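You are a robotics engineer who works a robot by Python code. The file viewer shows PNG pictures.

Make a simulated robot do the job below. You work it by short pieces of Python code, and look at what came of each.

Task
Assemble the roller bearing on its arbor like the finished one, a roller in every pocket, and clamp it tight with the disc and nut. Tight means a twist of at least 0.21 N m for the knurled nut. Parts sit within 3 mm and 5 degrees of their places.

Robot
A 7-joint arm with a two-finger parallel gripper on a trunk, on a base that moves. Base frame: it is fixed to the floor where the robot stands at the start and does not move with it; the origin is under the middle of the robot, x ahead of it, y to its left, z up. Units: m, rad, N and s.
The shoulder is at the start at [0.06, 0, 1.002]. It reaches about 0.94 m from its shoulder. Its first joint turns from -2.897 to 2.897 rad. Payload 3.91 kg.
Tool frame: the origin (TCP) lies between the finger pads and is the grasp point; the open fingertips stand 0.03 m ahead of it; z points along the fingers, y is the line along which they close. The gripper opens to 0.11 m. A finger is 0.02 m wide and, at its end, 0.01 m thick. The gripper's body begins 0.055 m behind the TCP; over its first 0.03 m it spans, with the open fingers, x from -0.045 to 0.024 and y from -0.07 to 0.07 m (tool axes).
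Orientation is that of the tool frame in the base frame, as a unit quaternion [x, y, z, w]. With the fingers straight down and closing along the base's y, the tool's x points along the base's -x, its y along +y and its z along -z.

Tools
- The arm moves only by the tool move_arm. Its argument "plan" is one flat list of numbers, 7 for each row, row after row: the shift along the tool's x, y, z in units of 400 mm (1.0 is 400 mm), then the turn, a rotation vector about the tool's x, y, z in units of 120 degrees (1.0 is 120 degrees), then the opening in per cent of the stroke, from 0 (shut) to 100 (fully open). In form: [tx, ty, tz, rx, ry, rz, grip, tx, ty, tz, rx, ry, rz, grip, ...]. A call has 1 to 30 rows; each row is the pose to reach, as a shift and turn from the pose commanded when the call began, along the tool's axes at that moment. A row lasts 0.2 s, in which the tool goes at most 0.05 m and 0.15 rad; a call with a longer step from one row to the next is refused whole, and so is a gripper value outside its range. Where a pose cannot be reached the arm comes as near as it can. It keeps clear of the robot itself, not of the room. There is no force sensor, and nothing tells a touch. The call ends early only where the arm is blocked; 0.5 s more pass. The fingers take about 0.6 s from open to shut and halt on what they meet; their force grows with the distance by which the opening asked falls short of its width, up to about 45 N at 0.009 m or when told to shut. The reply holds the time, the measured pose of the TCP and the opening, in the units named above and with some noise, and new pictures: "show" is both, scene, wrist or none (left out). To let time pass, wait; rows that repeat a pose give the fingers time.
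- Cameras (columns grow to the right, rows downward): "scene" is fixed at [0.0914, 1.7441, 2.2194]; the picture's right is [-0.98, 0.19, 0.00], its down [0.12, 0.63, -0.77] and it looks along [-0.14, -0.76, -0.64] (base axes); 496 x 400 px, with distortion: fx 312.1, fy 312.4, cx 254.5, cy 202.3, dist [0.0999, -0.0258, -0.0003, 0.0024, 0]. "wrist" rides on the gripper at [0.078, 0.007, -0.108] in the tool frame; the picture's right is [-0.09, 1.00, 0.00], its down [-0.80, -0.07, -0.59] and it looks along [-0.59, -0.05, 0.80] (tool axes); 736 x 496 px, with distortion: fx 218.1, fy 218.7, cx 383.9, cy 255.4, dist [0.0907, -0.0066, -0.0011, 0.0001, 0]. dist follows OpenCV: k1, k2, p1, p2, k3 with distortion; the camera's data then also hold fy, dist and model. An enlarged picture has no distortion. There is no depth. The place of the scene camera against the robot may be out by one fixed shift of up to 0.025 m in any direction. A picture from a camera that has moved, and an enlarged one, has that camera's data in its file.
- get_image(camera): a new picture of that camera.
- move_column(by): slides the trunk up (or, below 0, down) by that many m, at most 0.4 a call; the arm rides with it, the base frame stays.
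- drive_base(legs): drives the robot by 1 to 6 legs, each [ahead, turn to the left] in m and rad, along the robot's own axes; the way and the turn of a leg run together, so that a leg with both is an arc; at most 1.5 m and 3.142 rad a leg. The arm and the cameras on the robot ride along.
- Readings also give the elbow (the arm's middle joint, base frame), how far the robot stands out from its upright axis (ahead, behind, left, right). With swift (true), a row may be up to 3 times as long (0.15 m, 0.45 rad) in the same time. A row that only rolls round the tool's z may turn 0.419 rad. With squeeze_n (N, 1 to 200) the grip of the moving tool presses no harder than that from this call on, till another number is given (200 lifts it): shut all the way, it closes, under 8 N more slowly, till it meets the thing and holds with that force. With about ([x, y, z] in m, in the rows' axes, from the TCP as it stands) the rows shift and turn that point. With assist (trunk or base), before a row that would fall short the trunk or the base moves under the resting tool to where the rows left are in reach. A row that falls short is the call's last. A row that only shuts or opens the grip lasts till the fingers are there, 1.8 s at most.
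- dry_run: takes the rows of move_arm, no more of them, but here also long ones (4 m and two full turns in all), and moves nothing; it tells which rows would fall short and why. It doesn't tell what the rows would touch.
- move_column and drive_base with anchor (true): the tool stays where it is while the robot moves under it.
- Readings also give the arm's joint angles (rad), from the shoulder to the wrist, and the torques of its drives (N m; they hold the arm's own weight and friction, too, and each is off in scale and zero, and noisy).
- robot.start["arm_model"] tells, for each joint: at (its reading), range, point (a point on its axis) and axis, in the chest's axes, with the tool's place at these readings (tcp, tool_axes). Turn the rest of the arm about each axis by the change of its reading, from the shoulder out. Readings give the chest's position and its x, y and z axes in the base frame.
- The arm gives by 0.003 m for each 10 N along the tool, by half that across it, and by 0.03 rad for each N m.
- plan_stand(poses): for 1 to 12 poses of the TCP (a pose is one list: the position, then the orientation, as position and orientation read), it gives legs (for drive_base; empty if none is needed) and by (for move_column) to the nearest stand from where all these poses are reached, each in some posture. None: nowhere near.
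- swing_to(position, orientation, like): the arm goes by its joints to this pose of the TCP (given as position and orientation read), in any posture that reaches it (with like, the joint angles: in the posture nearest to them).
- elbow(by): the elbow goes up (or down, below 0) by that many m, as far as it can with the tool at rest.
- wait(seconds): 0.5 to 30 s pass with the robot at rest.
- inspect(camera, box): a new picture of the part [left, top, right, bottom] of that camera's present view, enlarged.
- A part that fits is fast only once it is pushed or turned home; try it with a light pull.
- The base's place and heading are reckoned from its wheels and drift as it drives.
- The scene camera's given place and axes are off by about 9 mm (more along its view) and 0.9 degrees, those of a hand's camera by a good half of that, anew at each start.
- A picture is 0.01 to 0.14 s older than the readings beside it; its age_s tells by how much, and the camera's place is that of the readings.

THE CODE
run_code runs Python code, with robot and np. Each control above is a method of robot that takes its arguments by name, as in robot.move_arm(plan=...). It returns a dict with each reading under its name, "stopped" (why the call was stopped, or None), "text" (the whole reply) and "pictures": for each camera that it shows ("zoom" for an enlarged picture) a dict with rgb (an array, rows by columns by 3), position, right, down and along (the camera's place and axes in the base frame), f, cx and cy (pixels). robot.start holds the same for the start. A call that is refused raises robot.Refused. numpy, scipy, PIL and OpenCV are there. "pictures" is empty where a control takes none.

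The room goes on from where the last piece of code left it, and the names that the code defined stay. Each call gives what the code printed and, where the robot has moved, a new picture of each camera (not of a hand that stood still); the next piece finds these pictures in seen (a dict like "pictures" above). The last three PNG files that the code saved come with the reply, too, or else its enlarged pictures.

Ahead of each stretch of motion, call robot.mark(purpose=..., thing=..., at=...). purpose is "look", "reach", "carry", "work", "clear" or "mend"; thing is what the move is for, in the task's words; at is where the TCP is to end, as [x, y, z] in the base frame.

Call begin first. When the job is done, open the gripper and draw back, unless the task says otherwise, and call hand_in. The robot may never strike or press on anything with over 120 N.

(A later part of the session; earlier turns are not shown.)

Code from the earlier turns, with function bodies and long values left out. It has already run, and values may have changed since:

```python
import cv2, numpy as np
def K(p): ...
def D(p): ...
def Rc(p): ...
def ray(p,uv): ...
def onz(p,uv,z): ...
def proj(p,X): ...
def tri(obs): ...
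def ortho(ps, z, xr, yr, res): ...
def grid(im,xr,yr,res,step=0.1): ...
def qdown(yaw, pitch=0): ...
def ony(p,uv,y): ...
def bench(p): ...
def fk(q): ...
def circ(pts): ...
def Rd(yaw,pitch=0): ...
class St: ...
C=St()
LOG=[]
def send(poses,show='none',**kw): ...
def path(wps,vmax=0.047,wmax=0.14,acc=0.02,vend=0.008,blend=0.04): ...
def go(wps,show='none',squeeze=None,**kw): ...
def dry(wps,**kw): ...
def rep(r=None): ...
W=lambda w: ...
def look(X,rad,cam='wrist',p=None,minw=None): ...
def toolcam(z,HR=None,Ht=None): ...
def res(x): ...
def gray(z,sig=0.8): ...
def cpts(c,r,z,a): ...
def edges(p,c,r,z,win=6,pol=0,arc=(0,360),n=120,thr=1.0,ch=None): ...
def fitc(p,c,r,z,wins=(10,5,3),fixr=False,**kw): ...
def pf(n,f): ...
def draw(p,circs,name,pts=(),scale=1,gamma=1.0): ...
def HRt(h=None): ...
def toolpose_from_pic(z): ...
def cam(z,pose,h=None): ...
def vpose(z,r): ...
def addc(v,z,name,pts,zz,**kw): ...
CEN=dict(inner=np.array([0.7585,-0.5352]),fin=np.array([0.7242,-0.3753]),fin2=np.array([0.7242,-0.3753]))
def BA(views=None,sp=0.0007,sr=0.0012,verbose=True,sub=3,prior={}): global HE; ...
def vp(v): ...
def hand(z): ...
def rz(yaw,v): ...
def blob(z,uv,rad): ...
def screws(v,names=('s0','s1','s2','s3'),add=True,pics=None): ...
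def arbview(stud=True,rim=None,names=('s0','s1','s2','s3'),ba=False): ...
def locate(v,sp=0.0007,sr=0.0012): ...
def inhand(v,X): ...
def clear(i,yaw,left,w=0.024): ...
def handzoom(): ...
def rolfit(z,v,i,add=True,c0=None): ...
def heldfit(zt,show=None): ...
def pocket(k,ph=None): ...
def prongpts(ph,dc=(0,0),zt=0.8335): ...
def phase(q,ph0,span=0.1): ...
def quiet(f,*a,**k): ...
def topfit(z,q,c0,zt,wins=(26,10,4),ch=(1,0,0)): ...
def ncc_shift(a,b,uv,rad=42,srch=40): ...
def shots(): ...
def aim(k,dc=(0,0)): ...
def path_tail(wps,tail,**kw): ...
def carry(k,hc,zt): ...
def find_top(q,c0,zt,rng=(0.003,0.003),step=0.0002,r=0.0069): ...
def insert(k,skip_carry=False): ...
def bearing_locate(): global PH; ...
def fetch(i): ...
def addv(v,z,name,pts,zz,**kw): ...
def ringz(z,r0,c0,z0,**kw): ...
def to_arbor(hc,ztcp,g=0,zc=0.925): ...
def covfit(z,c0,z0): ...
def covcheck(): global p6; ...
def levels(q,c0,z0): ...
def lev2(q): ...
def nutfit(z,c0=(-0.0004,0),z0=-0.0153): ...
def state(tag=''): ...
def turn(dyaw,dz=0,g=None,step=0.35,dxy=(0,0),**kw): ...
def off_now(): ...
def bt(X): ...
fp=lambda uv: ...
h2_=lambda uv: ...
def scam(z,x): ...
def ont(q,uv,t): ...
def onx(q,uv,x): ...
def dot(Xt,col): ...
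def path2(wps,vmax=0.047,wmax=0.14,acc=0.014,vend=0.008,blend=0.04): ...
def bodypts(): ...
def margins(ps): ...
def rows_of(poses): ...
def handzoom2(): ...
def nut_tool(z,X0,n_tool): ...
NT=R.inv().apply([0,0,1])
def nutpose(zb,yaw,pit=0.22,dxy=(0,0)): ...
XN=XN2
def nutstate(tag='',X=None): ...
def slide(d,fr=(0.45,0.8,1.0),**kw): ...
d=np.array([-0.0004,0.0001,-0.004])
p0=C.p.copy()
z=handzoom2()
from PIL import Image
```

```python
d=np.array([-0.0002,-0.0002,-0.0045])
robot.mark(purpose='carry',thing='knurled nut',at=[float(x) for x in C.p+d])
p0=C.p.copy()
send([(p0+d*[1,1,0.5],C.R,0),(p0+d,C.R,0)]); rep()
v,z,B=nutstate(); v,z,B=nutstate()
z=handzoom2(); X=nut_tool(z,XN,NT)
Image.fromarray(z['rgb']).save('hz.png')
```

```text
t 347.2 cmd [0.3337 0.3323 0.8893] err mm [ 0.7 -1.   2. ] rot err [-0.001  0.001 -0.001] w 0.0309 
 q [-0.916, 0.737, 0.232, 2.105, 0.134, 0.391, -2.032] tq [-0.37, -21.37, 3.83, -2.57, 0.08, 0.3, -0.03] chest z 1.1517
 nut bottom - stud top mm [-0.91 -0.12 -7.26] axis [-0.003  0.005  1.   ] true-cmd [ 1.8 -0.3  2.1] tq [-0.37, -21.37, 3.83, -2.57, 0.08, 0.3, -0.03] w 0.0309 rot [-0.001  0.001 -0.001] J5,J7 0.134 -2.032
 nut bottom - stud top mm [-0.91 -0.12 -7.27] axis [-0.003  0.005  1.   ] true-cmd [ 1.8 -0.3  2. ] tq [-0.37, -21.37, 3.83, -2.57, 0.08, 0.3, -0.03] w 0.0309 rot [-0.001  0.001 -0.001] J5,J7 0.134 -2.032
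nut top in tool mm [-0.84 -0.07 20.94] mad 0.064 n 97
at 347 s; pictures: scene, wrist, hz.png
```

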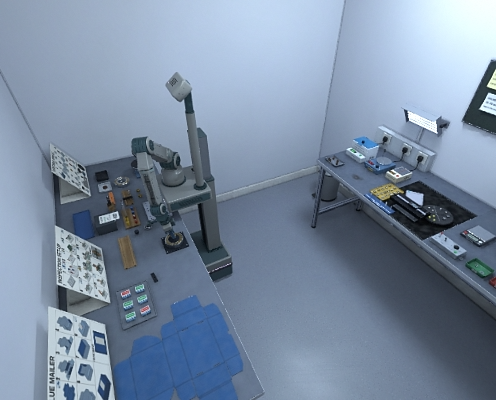

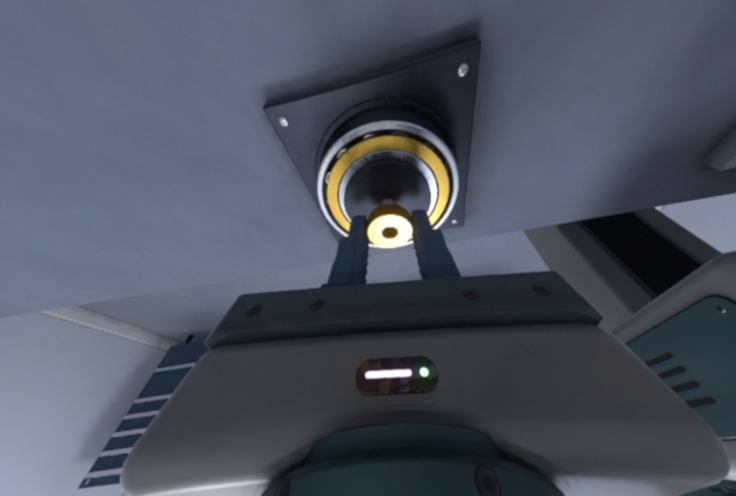

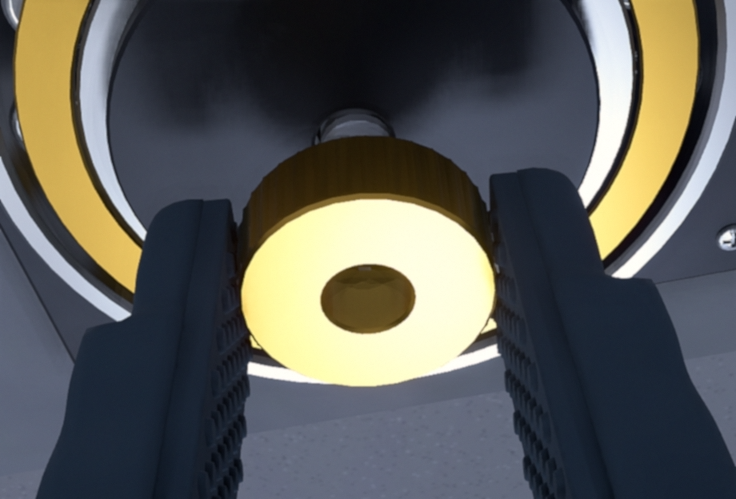

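```python
d=np.array([0.0005,0.0,-0.003])
robot.mark(purpose='carry',thing='knurled nut',at=[float(x) for x in C.p+d])
p0=C.p.copy()
send([(p0+d*[1,1,0.5],C.R,0),(p0+d,C.R,0)]); rep()
v,z,B=nutstate(); v,z,B=nutstate()
z=handzoom2(); X=nut_tool(z,XN,NT)
Image.fromarray(z['rgb']).save('hz.png')
```

```text
t 348.0 cmd [0.3342 0.3323 0.8863] err mm [ 0.6 -2.1  1.8] rot err [-0.003  0.003 -0.001] w 0.0309 
 q [-0.913, 0.749, 0.232, 2.101, 0.131, 0.386, -2.035] tq [-0.97, -22.78, 3.27, -2.94, 0.01, 0.07, 0.04] chest z 1.1517
 nut bottom - stud top mm [ -0.03  -0.33 -12.25] axis [-0.002  0.009  1.   ] true-cmd [ 2.2 -0.3  0.1] tq [-0.97, -22.78, 3.27, -2.94, 0.01, 0.07, 0.04] w 0.0309 rot [-0.003  0.003 -0.001] J5,J7 0.131 -2.035
 nut bottom - stud top mm [ -0.05  -0.31 -12.29] axis [-0.002  0.009  1.   ] true-cmd [ 2.2 -0.3  0. ] tq [-0.97, -22.78, 3.27, -2.94, 0.01, 0.07, 0.04] w 0.0309 rot [-0.003  0.003 -0.001] J5,J7 0.131 -2.035
nut top in tool mm [-0.44 -0.18 20.1 ] mad 0.041 n 71
at 348 s; pictures: scene, wrist, hz.png
```

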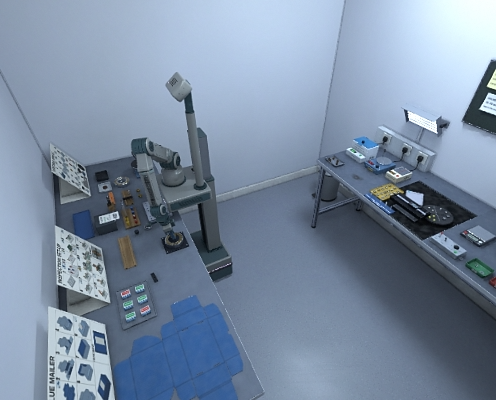

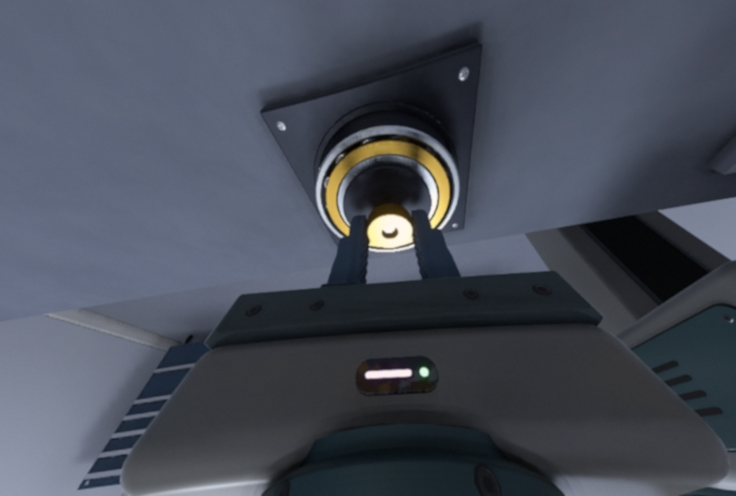

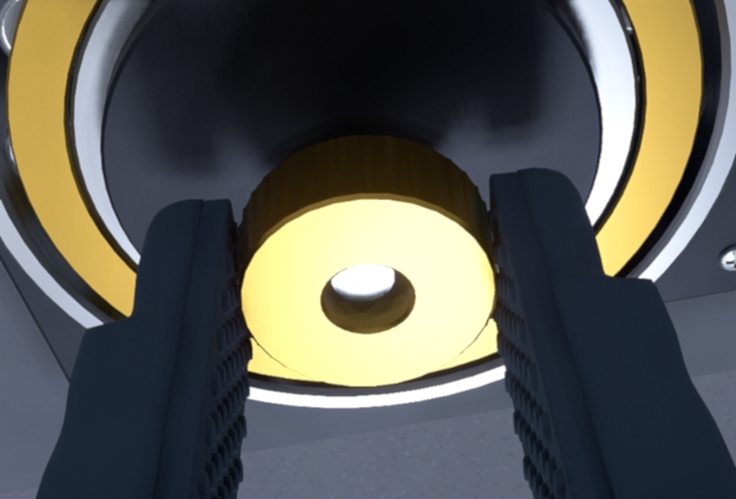

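```python
d=np.array([0.0,0.0001,-0.0045])
robot.mark(purpose='carry',thing='knurled nut',at=[float(x) for x in C.p+d])
p0=C.p.copy()
send([(p0+d*[1,1,0.5],C.R,0),(p0+d,C.R,0)]); rep()
v,z,B=nutstate(); v,z,B=nutstate()
z=handzoom2()
Image.fromarray(z['rgb']).save('hz.png')
```

```text
t 348.5 cmd [0.3342 0.3324 0.8818] err mm [-0.3 -1.  -0.1] rot err [-0.001  0.003 -0.001] w 0.0311 
 q [-0.913, 0.757, 0.234, 2.1, 0.129, 0.377, -2.035] tq [-0.99, -20.33, 2.46, -2.56, -0.22, -0.09, 0.07] chest z 1.1518
 nut bottom - stud top mm [ -0.19  -0.03 -15.7 ] axis [-0.001  0.005  1.   ] true-cmd [ 2.1 -0.3  1.1] tq [-0.99, -20.33, 2.46, -2.56, -0.22, -0.09, 0.07] w 0.0311 rot [-0.001  0.003 -0.001] J5,J7 0.129 -2.035
 nut bottom - stud top mm [ -0.18  -0.03 -15.69] axis [-0.001  0.005  1.   ] true-cmd [ 2.1 -0.3  1.1] tq [-0.99, -20.33, 2.46, -2.56, -0.22, -0.09, 0.07] w 0.0311 rot [-0.001  0.003 -0.001] J5,J7 0.129 -2.035
at 349 s; pictures: scene, wrist, hz.png
```

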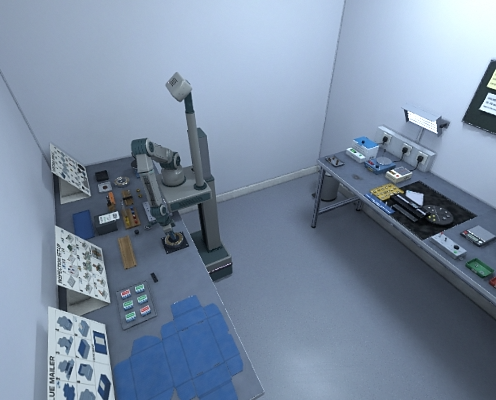

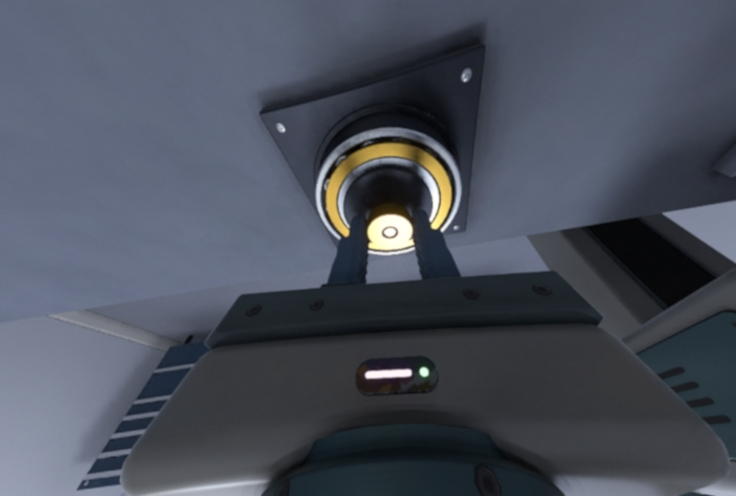

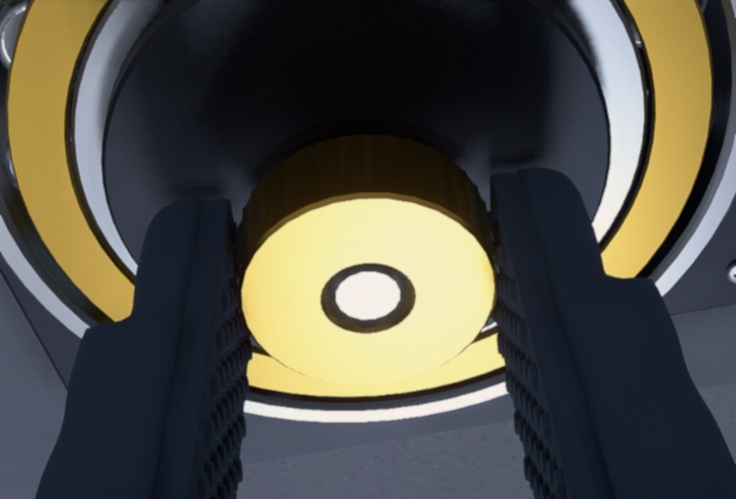

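```python
d=np.array([0.0,0.0,-0.002])
robot.mark(purpose='work',thing='knurled nut',at=[float(x) for x in C.p+d])
p0=C.p.copy()
send([(p0+d,C.R,0)]); rep()
v,z,B=nutstate(); v,z,B=nutstate()
z=handzoom2()
Image.fromarray(z['rgb']).save('hz.png')
```

```text
t 348.9 cmd [0.3342 0.3324 0.8798] err mm [-0.3 -1.   1.9] rot err [-0.001  0.003 -0.001] w 0.0312 
 q [-0.913, 0.759, 0.234, 2.098, 0.129, 0.379, -2.035] tq [-0.66, -17.45, 2.36, -2.66, -0.35, -0.24, 0.05] chest z 1.1531
 nut bottom - stud top mm [ -0.22   0.02 -15.77] axis [-0.001  0.005  1.   ] true-cmd [ 2.1 -0.2  3. ] tq [-0.66, -17.45, 2.36, -2.66, -0.35, -0.24, 0.05] w 0.0312 rot [-0.001  0.003 -0.001] J5,J7 0.129 -2.035
 nut bottom - stud top mm [ -0.22   0.02 -15.76] axis [-0.001  0.005  1.   ] true-cmd [ 2.1 -0.2  3. ] tq [-0.66, -17.45, 2.36, -2.66, -0.35, -0.24, 0.05] w 0.0312 rot [-0.001  0.003 -0.001] J5,J7 0.129 -2.035
at 349 s; pictures: scene, wrist, hz.png
```

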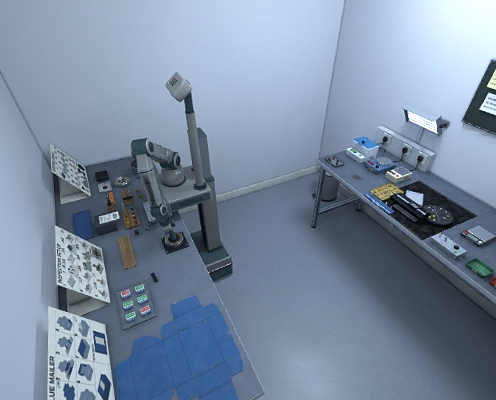

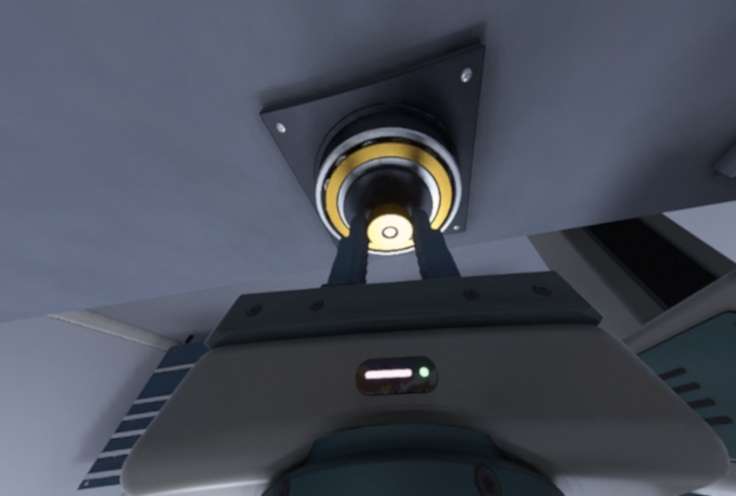

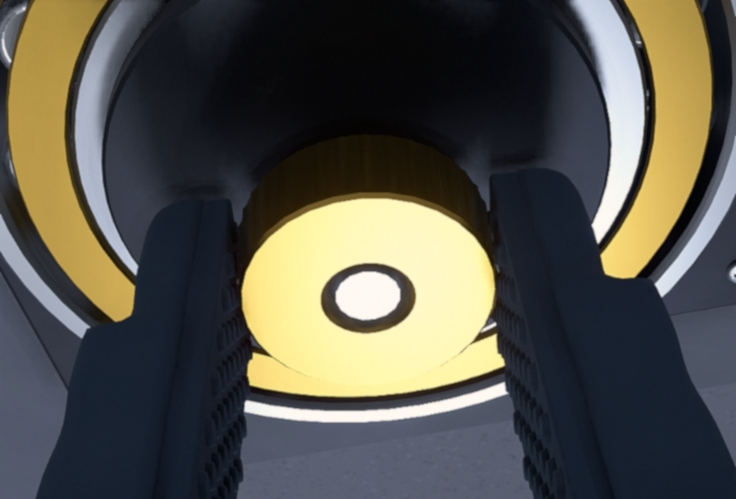

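```python
am=robot.start['arm_model']
try:
    for j in am['joints']: print(j['range'])
except Exception as e: print(am)
for p,R,g,r in LOG:
    if np.linalg.norm(p[:2]-CEN['arb'])<0.006 and p[2]<0.93:
        x=R.apply([1,0,0]); print(r['time_s'],np.round(p,4),'yaw %.2f'%(np.arctan2(-x[1],-x[0])),r['joint angles'],r['joint torques'][6],r["joints allow a turn about the tool's z of"])
```

```text
{'at': [0.07854, -0.2419, -0.63111, 2.10138, -0.14992, 1.24023, -0.64682], 'range': [[-2.86234, 2.86234], [-1.46608, 2.05949], [-2.56563, 2.56563], [0.03491, 2.56563], [-2.86234, 2.86234], [-2.00713, 2.00713], [-3.00197, 3.00197]], 'point': [[0.06, 0.0, -0.1599], [0.06, 0.0, 0.0001], [0.0328, 0.0021, 0.1107], [-0.0029, -0.0174, 0.3763], [0.0879, -0.0931, 0.3753], [0.2676, -0.2287, 0.2981], [0.2676, -0.2287, 0.2281]], 'axis': [[0.0, 0.0, -1.0], [0.0785, 0.9969, 0.0], [-0.2388, 0.0188, 0.9709], [0.6345, 0.7599, 0.1413], [0.7549, -0.5699, -0.3245], [0.6025, 0.7981, 0.0], [0.0, 0.0, -1.0]], 'slides': [False, False, False, False, False, False, False], 'tcp': [0.2675, -0.2287, 0.0931], 'tool_axes': [[-1.0, -0.0001, 0.0], [-0.0001, 1.0, 0.0], [0.0, 0.0, -1.0]]}
21.0 [0.3305 0.3281 0.8796] yaw 1.25 [-1.377, 0.735, -0.188, 2.152, 0.457, 0.291, -0.157] 0.0 [3.84, -4.363]
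21.7 [0.3281 0.3294 0.8766] yaw 1.25 [-1.384, 0.742, -0.187, 2.147, 0.459, 0.29, -0.15] -0.03 [3.84, -4.363]
23.4 [0.3288 0.3299 0.8466] yaw 1.25 [-1.346, 0.813, -0.141, 2.126, 0.471, 0.234, -0.168] 0.07 [3.84, -4.363]
23.9 [0.3288 0.3299 0.8426] yaw 1.25 [-1.346, 0.817, -0.143, 2.122, 0.469, 0.232, -0.166] 0.13 [3.84, -4.363]
24.6 [0.3288 0.3299 0.8466] yaw 1.25 [-1.346, 0.815, -0.14, 2.126, 0.469, 0.227, -0.166] -0.01 [3.84, -4.363]
33.6 [0.3297 0.3301 0.882 ] yaw 1.25 [-1.408, 0.721, -0.209, 2.152, 0.461, 0.309, -0.15] -0.05 [3.84, -4.363]
35.1 [0.3301 0.3305 0.858 ] yaw 1.25 [-1.37, 0.782, -0.169, 2.135, 0.473, 0.258, -0.168] 0.02 [3.84, -4.363]
36.1 [0.3305 0.3307 0.8468] yaw 1.25 [-1.349, 0.808, -0.148, 2.126, 0.478, 0.234, -0.176] -0.03 [3.84, -4.363]
36.9 [0.3305 0.3307 0.8473] yaw 1.25 [-1.346, 0.812, -0.143, 2.128, 0.48, 0.23, -0.178] 0.01 [3.84, -4.363]
55.0 [0.3307 0.3315 0.8875] yaw 1.25 [-1.405, 0.714, -0.213, 2.143, 0.436, 0.328, -0.131] 0.02 [3.665, -4.363]
62.7 [0.3306 0.3308 0.8632] yaw 1.25 [-1.367, 0.773, -0.169, 2.131, 0.45, 0.272, -0.147] -0.02 [3.84, -4.363]
69.9 [0.3304 0.3298 0.8635] yaw 1.25 [-1.363, 0.768, -0.166, 2.138, 0.45, 0.269, -0.15] 0.04 [3.84, -4.363]
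265.6 [0.3304 0.3311 0.8683] yaw 1.25 [-1.48, 0.78, -0.3, 2.136, 0.709, 0.321, -0.37] 0.02 [3.84, -4.363]
266.4 [0.3307 0.3309 0.8623] yaw 1.25 [-1.491, 0.789, -0.307, 2.133, 0.707, 0.316, -0.361] 0.0 [3.84, -4.363]
266.9 [0.3307 0.3309 0.8663] yaw 1.25 [-1.478, 0.784, -0.297, 2.138, 0.709, 0.312, -0.372] 0.02 [3.84, -4.363]
272.1 [0.3307 0.3309 0.8663] yaw 1.25 [-1.471, 0.782, -0.291, 2.138, 0.709, 0.312, -0.375] 0.0 [3.84, -4.363]
280.7 [0.3307 0.3309 0.8803] yaw 1.25 [-1.489, 0.749, -0.316, 2.147, 0.689, 0.342, -0.358] 0.08 [3.491, -4.363]
289.9 [0.3307 0.3304 0.8698] yaw 1.25 [-1.47, 0.771, -0.295, 2.142, 0.7, 0.323, -0.377] -0.03 [3.84, -4.363]
290.8 [0.3299 0.3309 0.8664] yaw 1.25 [-1.47, 0.778, -0.291, 2.138, 0.702, 0.319, -0.375] -0.04 [3.84, -4.363]
291.4 [0.3299 0.3309 0.8664] yaw 1.25 [-1.468, 0.778, -0.291, 2.138, 0.702, 0.318, -0.375] -0.01 [3.84, -4.363]
300.8 [0.33   0.3296 0.8958] yaw 1.25 [-1.524, 0.714, -0.356, 2.155, 0.661, 0.382, -0.335] 0.03 [2.967, -4.363]
302.5 [0.3296 0.3297 0.867 ] yaw 1.25 [-1.47, 0.777, -0.29, 2.138, 0.693, 0.319, -0.367] -0.01 [3.84, -4.363]
303.0 [0.3296 0.3297 0.867 ] yaw 1.25 [-1.47, 0.778, -0.29, 2.138, 0.695, 0.319, -0.367] 0.04 [3.84, -4.363]
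303.7 [0.3296 0.3297 0.86  ] yaw 1.25 [-1.468, 0.78, -0.284, 2.136, 0.695, 0.312, -0.367] 0.03 [3.84, -4.363]
304.9 [0.3296 0.3297 0.9   ] yaw 1.25 [-1.522, 0.702, -0.353, 2.161, 0.642, 0.382, -0.318] 0.08 [2.967, -4.363]
314.1 [0.3304 0.3311 0.9108] yaw -2.58 [-1.079, 0.646, 0.168, 2.159, -0.29, 0.358, -1.923] 0.06 [5.236, -1.92]
315.0 [0.3295 0.3311 0.9023] yaw -2.58 [-1.086, 0.656, 0.164, 2.159, -0.293, 0.347, -1.915] 0.04 [5.236, -1.92]
315.8 [0.3304 0.3311 0.9086] yaw -2.58 [-1.082, 0.649, 0.168, 2.161, -0.293, 0.353, -1.916] 0.02 [5.236, -1.92]
316.5 [0.3304 0.3311 0.9016] yaw -2.58 [-1.082, 0.656, 0.164, 2.157, -0.298, 0.347, -1.913] 0.04 [5.411, -1.92]
317.2 [0.3296 0.3312 0.905 ] yaw -2.58 [-1.086, 0.654, 0.162, 2.157, -0.298, 0.351, -1.909] 0.06 [5.236, -1.92]
318.5 [0.3296 0.3312 0.905 ] yaw 2.50 [-1.318, 0.654, -0.106, 2.154, 0.185, 0.34, -1.147] 0.01 [4.014, -3.142]
320.4 [0.3299 0.3307 0.905 ] yaw 0.20 [-1.742, 0.757, -0.621, 2.161, 0.946, 0.52, 0.489] 0.03 [1.745, -5.411]
321.4 [0.3315 0.3312 0.9062] yaw 0.20 [-1.74, 0.761, -0.623, 2.152, 0.937, 0.527, 0.489] 0.04 [1.745, -5.411]
322.2 [0.3321 0.3309 0.9062] yaw 0.20 [-1.737, 0.757, -0.621, 2.159, 0.939, 0.52, 0.483] 0.04 [1.745, -5.411]
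322.7 [0.3318 0.3309 0.9062] yaw 0.20 [-1.738, 0.757, -0.621, 2.157, 0.939, 0.522, 0.485] 0.05 [1.745, -5.411]
323.2 [0.3316 0.3313 0.9062] yaw 0.20 [-1.737, 0.759, -0.623, 2.154, 0.937, 0.525, 0.487] 0.04 [1.745, -5.411]
343.8 [0.336  0.3321 0.911 ] yaw -2.98 [-0.911, 0.689, 0.232, 2.105, 0.141, 0.44, -2.037] 0.03 [5.934, -2.094]
345.1 [0.334  0.331  0.9012] yaw -2.98 [-0.913, 0.703, 0.234, 2.115, 0.14, 0.415, -2.033] 0.01 [5.934, -2.094]
345.8 [0.3343 0.3324 0.8978] yaw -2.98 [-0.911, 0.716, 0.234, 2.108, 0.138, 0.41, -2.035] 0.02 [5.934, -2.094]
346.6 [0.3339 0.3325 0.8938] yaw -2.98 [-0.913, 0.728, 0.232, 2.105, 0.136, 0.403, -2.035] 0.05 [5.934, -2.094]
347.2 [0.3337 0.3323 0.8893] yaw -2.98 [-0.916, 0.737, 0.232, 2.105, 0.134, 0.391, -2.032] -0.03 [5.934, -2.094]
348.0 [0.3342 0.3323 0.8863] yaw -2.98 [-0.913, 0.749, 0.232, 2.101, 0.131, 0.386, -2.035] 0.04 [5.934, -2.094]
348.5 [0.3342 0.3324 0.8818] yaw -2.98 [-0.913, 0.757, 0.234, 2.1, 0.129, 0.377, -2.035] 0.07 [5.934, -2.094]
348.9 [0.3342 0.3324 0.8798] yaw -2.98 [-0.913, 0.759, 0.234, 2.098, 0.129, 0.379, -2.035] 0.05 [5.934, -2.094]
at 349 s; pictures: none, as the robot has not moved
```

```python
def axy(yaw):   # commanded xy that puts the tool on the stud's axis
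    return np.array([0.3311-(-0.0005+0.00057*(yaw-0.2)),0.3313])
GO=W(0.044)
Y0=5.0; tgt=np.r_[axy(Y0),0.8800]
p0=C.p.copy(); R0=C.R; Pn=np.array([0,0,0.021])
a0=p0+R0.apply(Pn); a1=tgt+Rd(Y0).apply(Pn)
ps=[(p0,R0,GO)]
for f in (0.1,0.28,0.48,0.68,0.87,1.0):
    R=Rd(3.3+(Y0-3.3)*f,0.22*(1-f)); ps.append((a0+(a1-a0)*f-R.apply(Pn),R,GO))
chk=ps+[(np.r_[axy(y),0.88],Rd(y),GO) for y in np.linspace(Y0,Y0-6.3,17)[1:]]
d=robot.dry_run(plan=rows_of(chk)); print(d['text'])
if 'every row is in reach' in d['text']:
    robot.mark(purpose='reach',thing='knurled nut',at=[float(x) for x in tgt])
    send(ps,swift=True); C.yaw=Y0; C.pit=0; rep(); print(C.last["joints allow a turn about the tool's z of"])
    state(); state()
    z=handzoom2(); Image.fromarray(z['rgb']).save('hz.png')
```

```text
every row is in reach
t 351.1 cmd [0.3289 0.3313 0.88  ] err mm [-1.  -0.6  1.7] rot err [ 0.002 -0.001  0.006] w 0.0439 
 q [-0.881, 0.766, 0.405, 2.149, -0.822, 0.382, -2.744] tq [-0.88, -20.92, 4.24, -2.95, -0.03, -0.08, 0.07] chest z 1.1521
[6.283, -0.524]
 true z 0.8816 true-cmd [0.3 0.6 1.6] stud in hand [1.2 1.7] tq [-0.88, -20.92, 4.24, -2.95, -0.03, -0.08, 0.07] w 0.0439 rot [ 0.002 -0.001  0.006] J5,J7 -0.822 -2.744
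 true z 0.8816 true-cmd [0.3 0.6 1.6] stud in hand [1.2 1.7] tq [-0.88, -20.92, 4.24, -2.95, -0.03, -0.08, 0.07] w 0.0439 rot [ 0.002 -0.001  0.006] J5,J7 -0.822 -2.744
at 351 s; pictures: scene, wrist, hz.png
```

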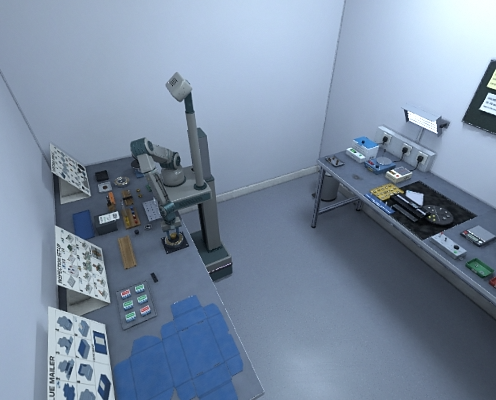

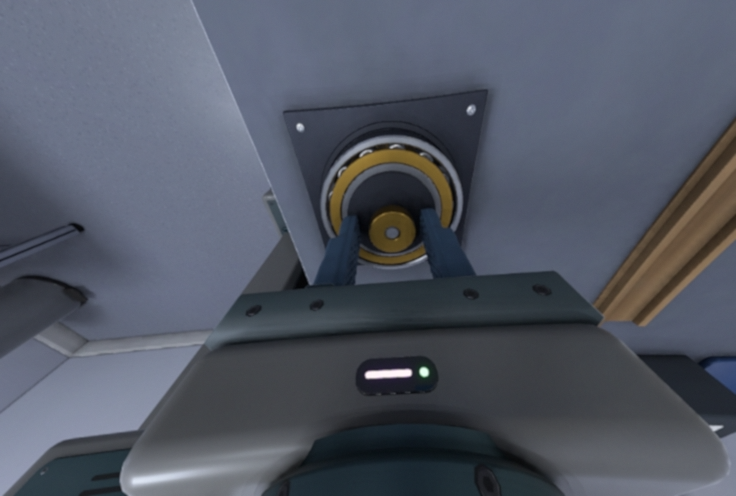

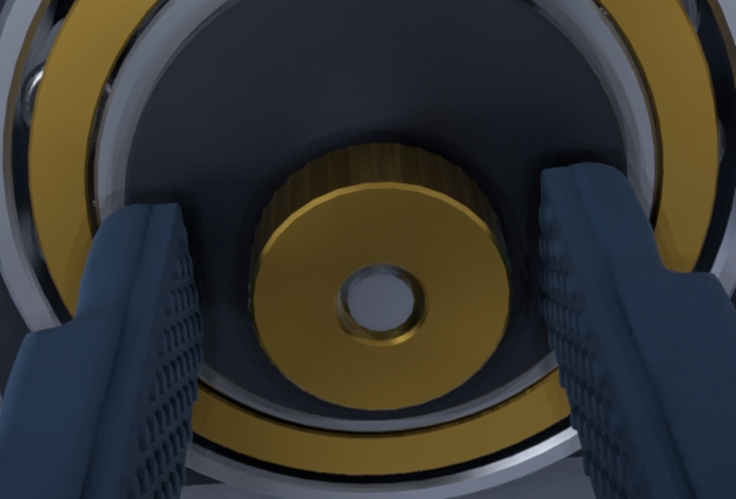

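```python
tgt=np.array([0.3304,0.3308,0.8796])
robot.mark(purpose='reach',thing='knurled nut',at=[float(x) for x in tgt])
send([(tgt,C.R,W(0.040)),(tgt,C.R,0)],squeeze_n=15); rep()
state(); v,p=state()
def nuttop(v,z,z0):
    q=cam(z,vp(v)); c=CEN['arb'].copy()
    for it in range(3):
        f=fitc(q,c,0.016,z0,pol=-1,wins=(14,6,3) if it==0 else (4,3),ch=(1,0,-1)); k=0.016/f['r']; o=q['position']
        P=o+(np.r_[f['c'],z0]-o)*k; c,z0=P[:2],P[2]
    print('nut top',np.round((c-CEN['arb'])*1e3,2),'z %.4f'%z0,'mad %.3f n %d'%(f['mad'],f['n'])); return P
z=handzoom2(); Image.fromarray(z['rgb']).save('hz.png'); nuttop(v,z,0.8627)
```

```text
t 352.4 cmd [0.3304 0.3308 0.8796] err mm [-1.   0.3  1.5] rot err [-0.    -0.    -0.001] w 0.0314 
 q [-0.866, 0.77, 0.421, 2.147, -0.845, 0.389, -2.723] tq [-0.69, -20.78, 4.0, -1.62, -0.09, 0.25, 0.05] chest z 1.151
 true z 0.8807 true-cmd [0.1 1.6 1.1] stud in hand [1.3 0.2] tq [-0.69, -20.78, 4.0, -1.62, -0.09, 0.25, 0.05] w 0.0314 rot [-0.    -0.    -0.001] J5,J7 -0.845 -2.723
 true z 0.8808 true-cmd [0.1 1.6 1.2] stud in hand [1.3 0.2] tq [-0.69, -20.78, 4.0, -1.62, -0.09, 0.25, 0.05] w 0.0314 rot [-0.    -0.    -0.001] J5,J7 -0.845 -2.723
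nut top [-0.36  0.08] z 0.8620 mad 0.038 n 110
at 352 s; pictures: scene, wrist, hz.png
```

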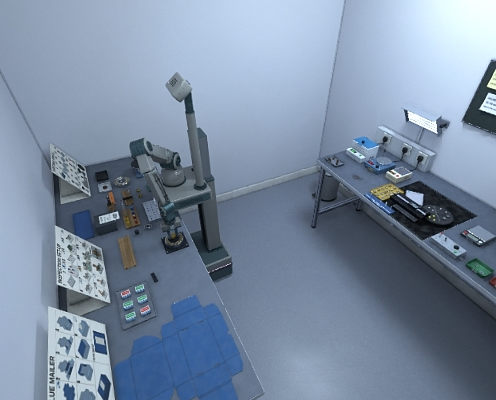

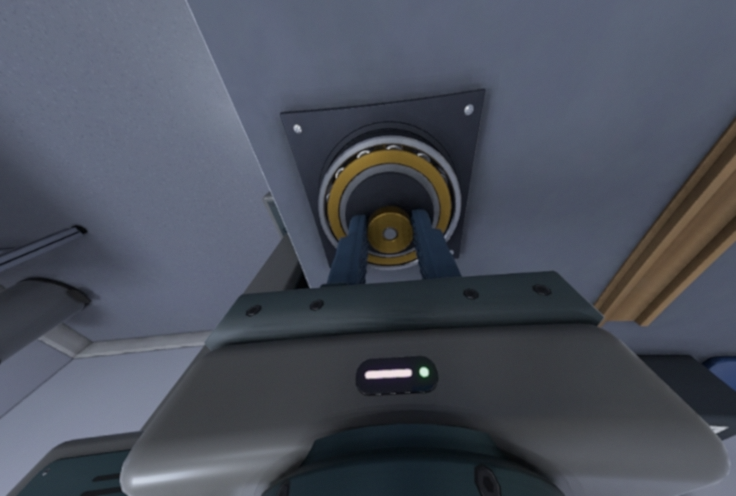

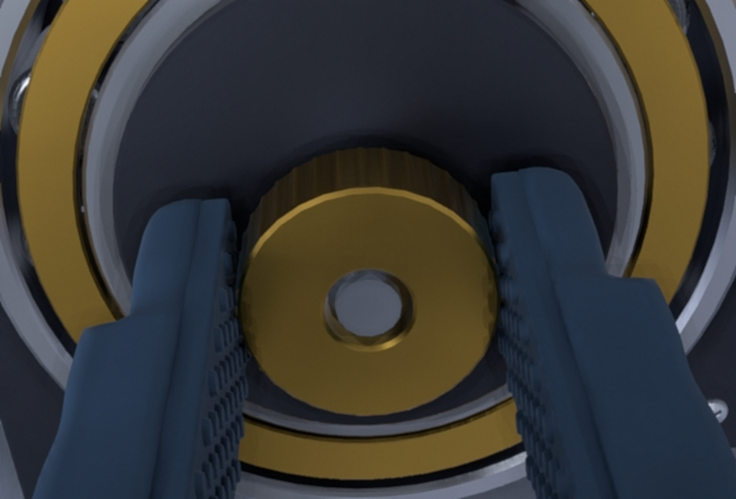

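```python
AX=np.array([0.3309,0.3309])
def stroke(dyaw,off,z_bias,z_per_turn,step=0.36,**kw):
    """turn about the stud's axis; off = stud in upright-hand axes"""
    n=int(np.ceil(abs(dyaw)/step))+1; w=np.ones(n); w[0]=w[-1]=0.5; s=np.cumsum(w)/w.sum()
    ax0=C.p[:2]+rz(C.yaw,np.r_[off,0])[:2]; z0=C.p[2]; ps=[]
    for i,f in enumerate(s):
        y=C.yaw+dyaw*f; k=min(1,(i+1)/3); ax=ax0+(AX-ax0)*k
        ps.append((np.r_[ax-rz(y,np.r_[off,0])[:2],z0-z_bias*min(1,(i+1)/2)-z_per_turn*abs(dyaw)*f/(2*np.pi)],Rd(y),C.g))
    robot.mark(purpose='work',thing='knurled nut',at=[float(x) for x in ps[-1][0]])
    r=send(ps,**kw); C.yaw+=dyaw; return r
print(rz(5.0,np.array([1.3,0.2,0])))
stroke(-6.0,np.array([0.0013,0.0002]),0.0013,0.0015); rep(); print(C.last["joints allow a turn about the tool's z of"])
state(); v,p=state()
z=handzoom2(); Image.fromarray(z['rgb']).save('hz.png'); nuttop(v,z,0.861)
```

```text
[ 0.5605 -1.1899  0.    ]
t 356.4 cmd [0.33   0.3319 0.8769] err mm [ 0.1 -1.5  2. ] rot err [-0.001  0.003 -0.002] w 0.0315 
 q [-1.841, 0.908, -0.747, 2.14, 1.203, 0.614, 1.492] tq [-0.75, -19.15, -4.59, -1.79, -0.11, -0.13, 0.07] chest z 1.1508
[1.396, -6.283]
 true z 0.8790 true-cmd [0.3 1.1 2.1] stud in hand [ 1.8 -0.2] tq [-0.75, -19.15, -4.59, -1.79, -0.11, -0.13, 0.07] w 0.0315 rot [-0.001  0.003 -0.002] J5,J7 1.203 1.492
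 true z 0.8790 true-cmd [0.3 1.1 2.1] stud in hand [ 1.8 -0.2] tq [-0.75, -19.15, -4.59, -1.79, -0.11, -0.13, 0.07] w 0.0315 rot [-0.001  0.003 -0.002] J5,J7 1.203 1.492
nut top [-0.09  0.2 ] z 0.8609 mad 0.037 n 109
at 356 s; pictures: scene, wrist, hz.png
```

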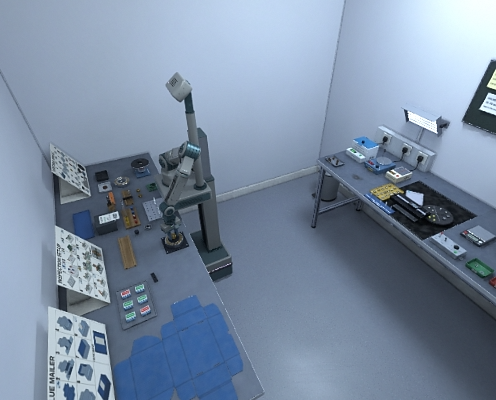

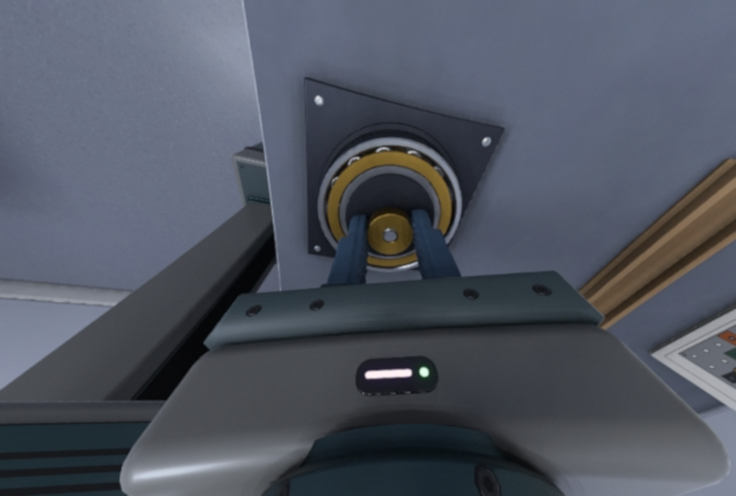

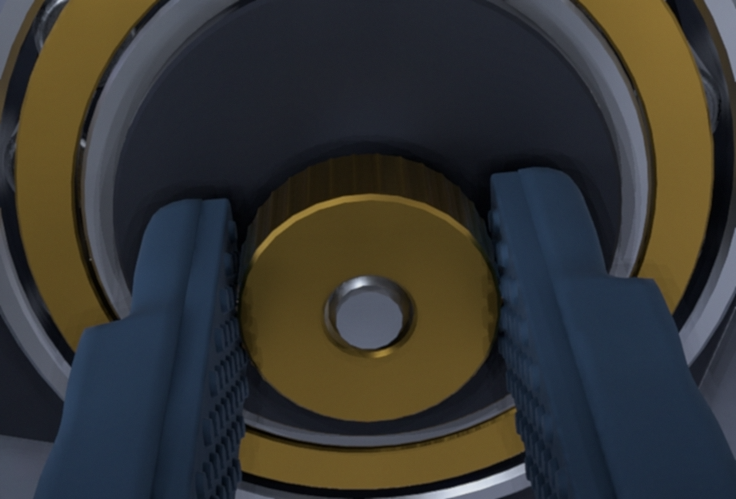

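```python
def rewind(Y,zc,xy=(0.3308,0.3305),sq=15,step=0.40):
    tgt=np.r_[xy,zc]; dy=Y-C.yaw; n=int(np.ceil(abs(dy)/step))+1; w=np.ones(n); w[0]=w[-1]=0.5; s=np.cumsum(w)/w.sum()
    p0=C.p.copy(); ps=[(p0,C.R,W(0.043))]+[(p0+(tgt-p0)*min(1,3*f),Rd(C.yaw+dy*f),W(0.043)) for f in s]+[(tgt,Rd(Y),0)]
    robot.mark(purpose='reach',thing='knurled nut',at=[float(x) for x in tgt])
    r=send(ps,squeeze_n=sq); C.yaw=Y; return r
def check(z0):
    v,p=state(); z=handzoom2(); Image.fromarray(z['rgb']).save('hz.png'); P=nuttop(v,z,z0)
    return v,p,P,inhand(v,np.r_[CEN['arb'],0.86])[:2],z
rewind(5.1,0.8785); rep()
v,p,P,off,z=check(0.861)
```

```text
t 362.0 cmd [0.3308 0.3305 0.8785] err mm [-1.5  0.5  0.4] rot err [-0.001  0.003  0.001] w 0.0308 
 q [-0.833, 0.787, 0.457, 2.145, -0.897, 0.41, -2.784] tq [-0.34, -20.96, 5.17, -2.83, -0.09, -0.1, 0.02] chest z 1.1516
 true z 0.8796 true-cmd [0.2 1.3 1.1] stud in hand [ 0.5 -0. ] tq [-0.34, -20.96, 5.17, -2.83, -0.09, -0.1, 0.02] w 0.0308 rot [-0.001  0.003  0.001] J5,J7 -0.897 -2.784
nut top [-0.14  0.16] z 0.8609 mad 0.036 n 107
at 362 s; pictures: scene, wrist, hz.png
```

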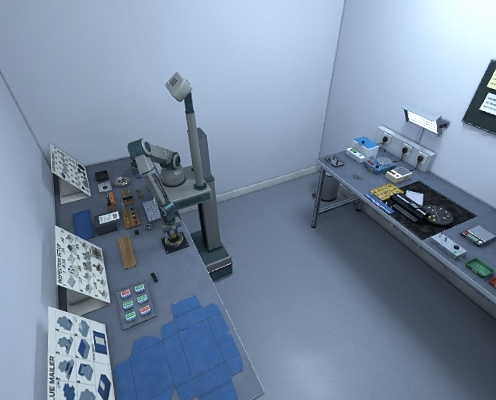

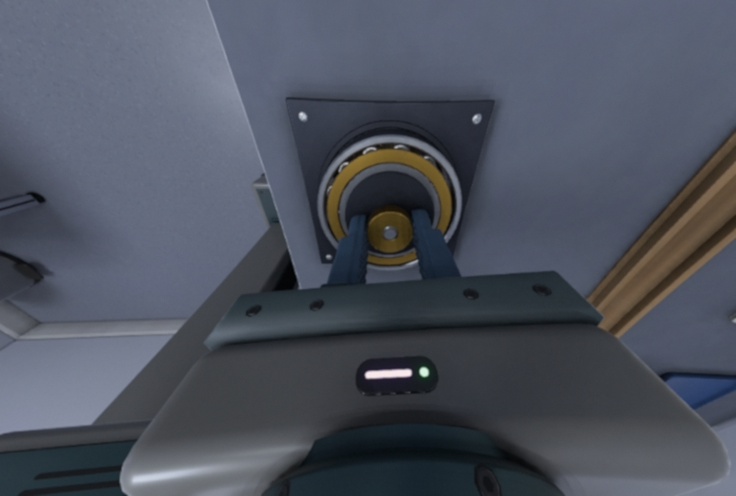

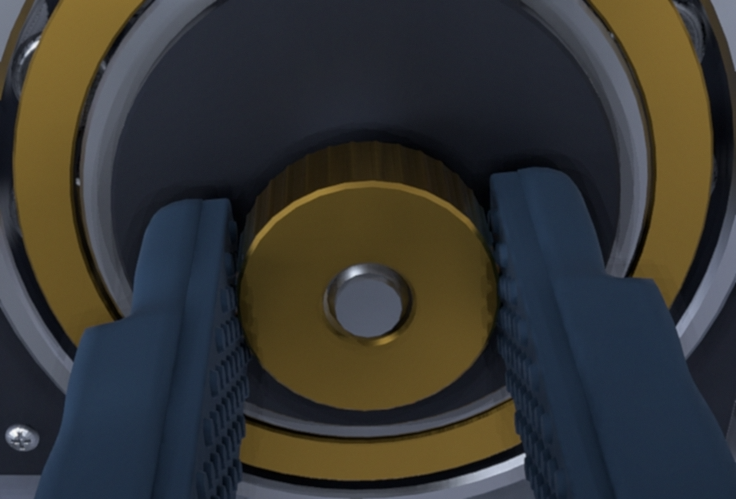

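```python
AX=np.array([0.3309,0.3305])
stroke(-6.5,off,0.0003,0.0015); rep(); print(C.last["joints allow a turn about the tool's z of"])
v,p,P,off2,z=check(0.8595)
```

```text
t 366.5 cmd [0.3309 0.331  0.8766] err mm [-1.2 -1.5  0.9] rot err [-0.     0.003 -0.004] w 0.0308 
 q [-1.873, 0.937, -0.787, 2.145, 1.257, 0.648, 1.854] tq [0.3, -19.09, -6.49, -2.0, -0.32, -0.57, 0.06] chest z 1.1517
[1.047, -6.283]
 true z 0.8779 true-cmd [0.  1.  1.2] stud in hand [0.7 0.2] tq [0.3, -19.09, -6.49, -2.0, -0.32, -0.57, 0.06] w 0.0308 rot [-0.     0.003 -0.004] J5,J7 1.257 1.854
nut top [-0.35  0.12] z 0.8591 mad 0.052 n 110
at 366 s; pictures: scene, wrist, hz.png
```

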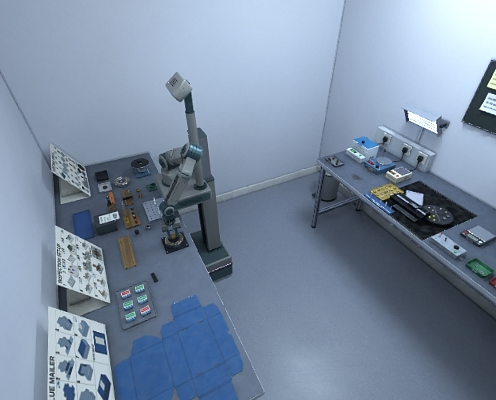

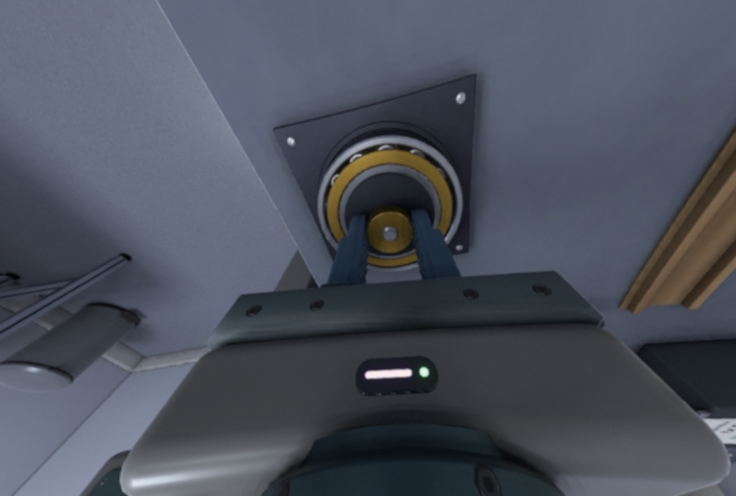

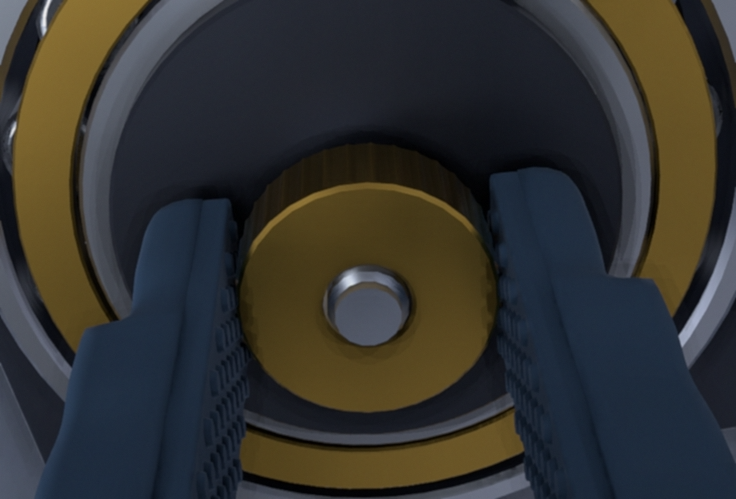

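```python
rewind(5.1,0.8771); rep()
v,p,P,off,z=check(0.859)
if np.linalg.norm(off)<0.002:
    stroke(-6.5,off,0.0003,0.0015); rep()
    v,p,P,off2,z=check(0.8577)
```

```text
t 372.1 cmd [0.3308 0.3305 0.8771] err mm [-0.7 -0.5  0.1] rot err [-0.004 -0.002  0.004] w 0.0313 
 q [-0.827, 0.792, 0.464, 2.143, -0.915, 0.415, -2.768] tq [-0.03, -20.88, 3.86, -2.63, -0.25, 0.32, -0.05] chest z 1.1513
 true z 0.8774 true-cmd [0.2 1.4 0.3] stud in hand [ 0.5 -0.1] tq [-0.03, -20.88, 3.86, -2.63, -0.25, 0.32, -0.05] w 0.0313 rot [-0.004 -0.002  0.004] J5,J7 -0.915 -2.768
nut top [-0.09  0.15] z 0.8593 mad 0.034 n 107
t 376.5 cmd [0.3309 0.331  0.8752] err mm [-0.6 -0.2  1.2] rot err [0.003 0.003 0.001] w 0.0317 
 q [-1.861, 0.932, -0.771, 2.145, 1.251, 0.634, 1.852] tq [0.23, -22.34, -7.08, -1.91, -0.12, -0.45, 0.03] chest z 1.1517
 true z 0.8763 true-cmd [0.1 1.2 1. ] stud in hand [ 0.9 -0. ] tq [0.23, -22.34, -7.08, -1.91, -0.12, -0.45, 0.03] w 0.0317 rot [0.003 0.003 0.001] J5,J7 1.251 1.852
nut top [-0.07  0.12] z 0.8577 mad 0.037 n 107
at 376 s; pictures: scene, wrist, hz.png
```

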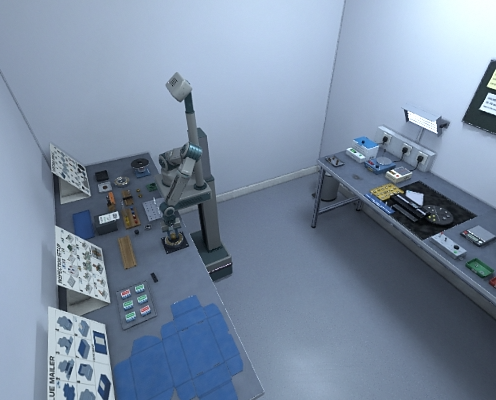

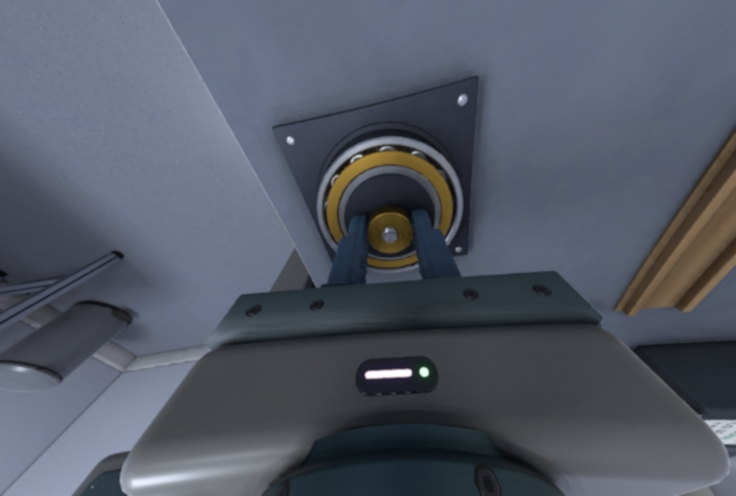

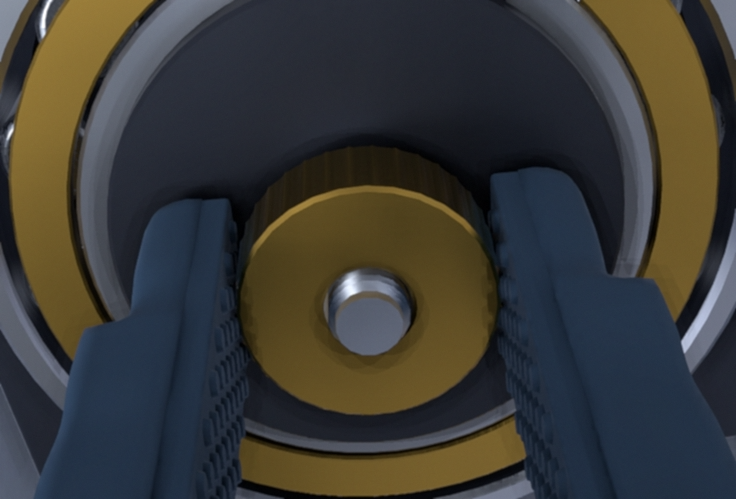

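```python
rewind(5.1,0.8759,sq=18); rep()
v,p,P,off,z=check(0.8577)
if np.linalg.norm(off)<0.002:
    stroke(-2.6,off,0.0002,0.0015); rep()
    v,p,P,off2,z=check(0.857)
```

```text
t 381.8 cmd [0.3308 0.3305 0.8759] err mm [-0.9  0.5  1.6] rot err [ 0.002 -0.004  0.004] w 0.0317 
 q [-0.838, 0.789, 0.454, 2.145, -0.911, 0.408, -2.77] tq [-0.34, -21.01, 5.36, -2.7, -0.07, -0.11, -0.07] chest z 1.1513
 true z 0.8775 true-cmd [0.  1.1 1.6] stud in hand [0.4 0.1] tq [-0.34, -21.01, 5.36, -2.7, -0.07, -0.11, -0.07] w 0.0317 rot [ 0.002 -0.004  0.004] J5,J7 -0.911 -2.77
nut top [-0.24  0.2 ] z 0.8579 mad 0.048 n 106
t 384.1 cmd [0.3313 0.3304 0.8751] err mm [-1.6  0.3  0.3] rot err [ 0.004  0.005 -0.001] w 0.0316 
 q [-1.257, 0.731, -0.042, 2.145, 0.129, 0.264, -1.101] tq [0.17, -19.71, -1.95, -1.56, -0.43, -0.04, 0.06] chest z 1.151
 true z 0.8766 true-cmd [-0.   1.   1.5] stud in hand [-0.1  0.1] tq [0.17, -19.71, -1.95, -1.56, -0.43, -0.04, 0.06] w 0.0316 rot [ 0.004  0.005 -0.001] J5,J7 0.129 -1.101
nut top [-1.84  1.71] z 0.8541 mad 0.032 n 94
at 384 s; pictures: scene, wrist, hz.png
```

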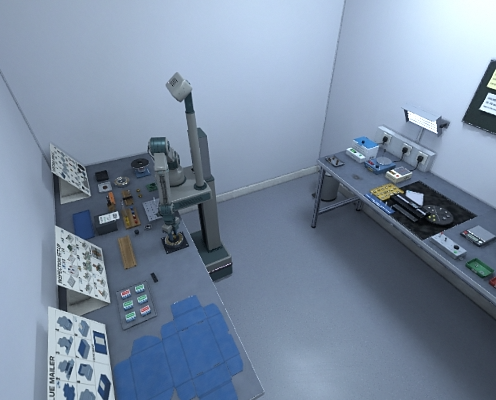

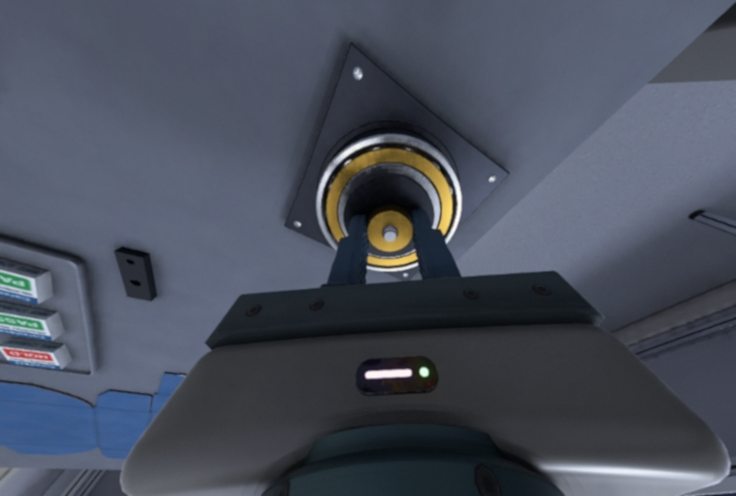

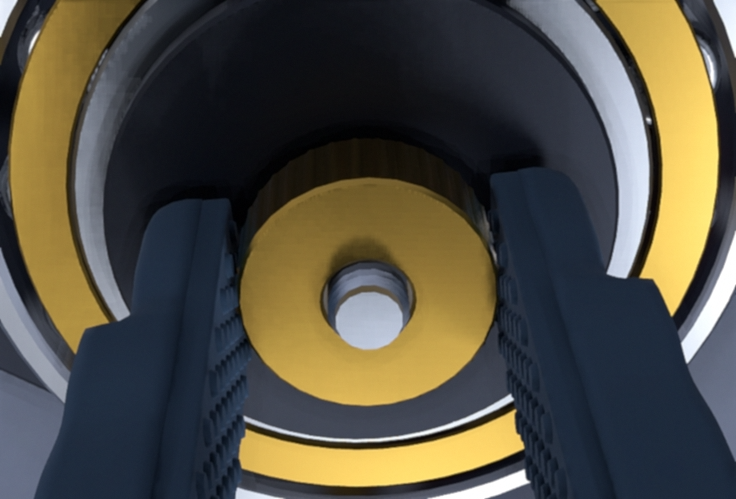

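```python
def nudge(dyaw,off,n=3,zpt=0.0015,**kw):
    ax=C.p[:2]+rz(C.yaw,off)[:2]; z0=C.p[2]
    ps=[(np.r_[ax-rz(C.yaw+dyaw*f,off)[:2],z0-zpt*abs(dyaw)*f/(2*np.pi)],Rd(C.yaw+dyaw*f),C.g) for f in np.arange(1,n+1)/n]
    robot.mark(purpose='work',thing='knurled nut',at=[float(x) for x in ps[-1][0]])
    r=send(ps,**kw); C.yaw+=dyaw; return r
off=np.array([0.0002,0.0]); ZS=[z]
for i in range(4):
    r=nudge(-0.8,off); t7=r['joint torques'][6]
    print('yaw %.2f'%C.yaw,end=' '); v,p=state(); ZS.append(handzoom2())
    if abs(t7)>0.16 or r['stopped']: break
Image.fromarray(ZS[-1]['rgb']).save('hz.png')
```

```text
yaw 1.70  true z 0.8765 true-cmd [-0.   0.8  1.6] stud in hand [ 0.1 -0.1] tq [-0.52, -19.96, -1.56, -0.6, -0.35, 0.89, 0.09] w 0.0316 rot [ 0.008  0.001 -0.005] J5,J7 0.447 -0.588
yaw 0.90  true z 0.8764 true-cmd [0.  0.8 1.7] stud in hand [ 0.2 -0.1] tq [-0.21, -18.91, -2.11, -0.94, -0.36, 0.35, 0.07] w 0.0317 rot [ 0.005 -0.002 -0.002] J5,J7 0.759 -0.068
yaw 0.10  true z 0.8762 true-cmd [-0.1  1.2  1.7] stud in hand [ 0.3 -0.4] tq [-0.67, -19.48, -2.62, -1.58, -0.37, 0.2, 0.07] w 0.0316 rot [0.002 0.002 0.002] J5,J7 1.005 0.525
yaw -0.70  true z 0.8761 true-cmd [0.1 1.2 1.7] stud in hand [ 0.5 -0.3] tq [-0.21, -18.77, -4.87, -1.44, -0.52, -0.21, 0.0] w 0.0317 rot [ 0.003  0.001 -0.004] J5,J7 1.169 1.208
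at 388 s; pictures: scene, wrist, hz.png
```

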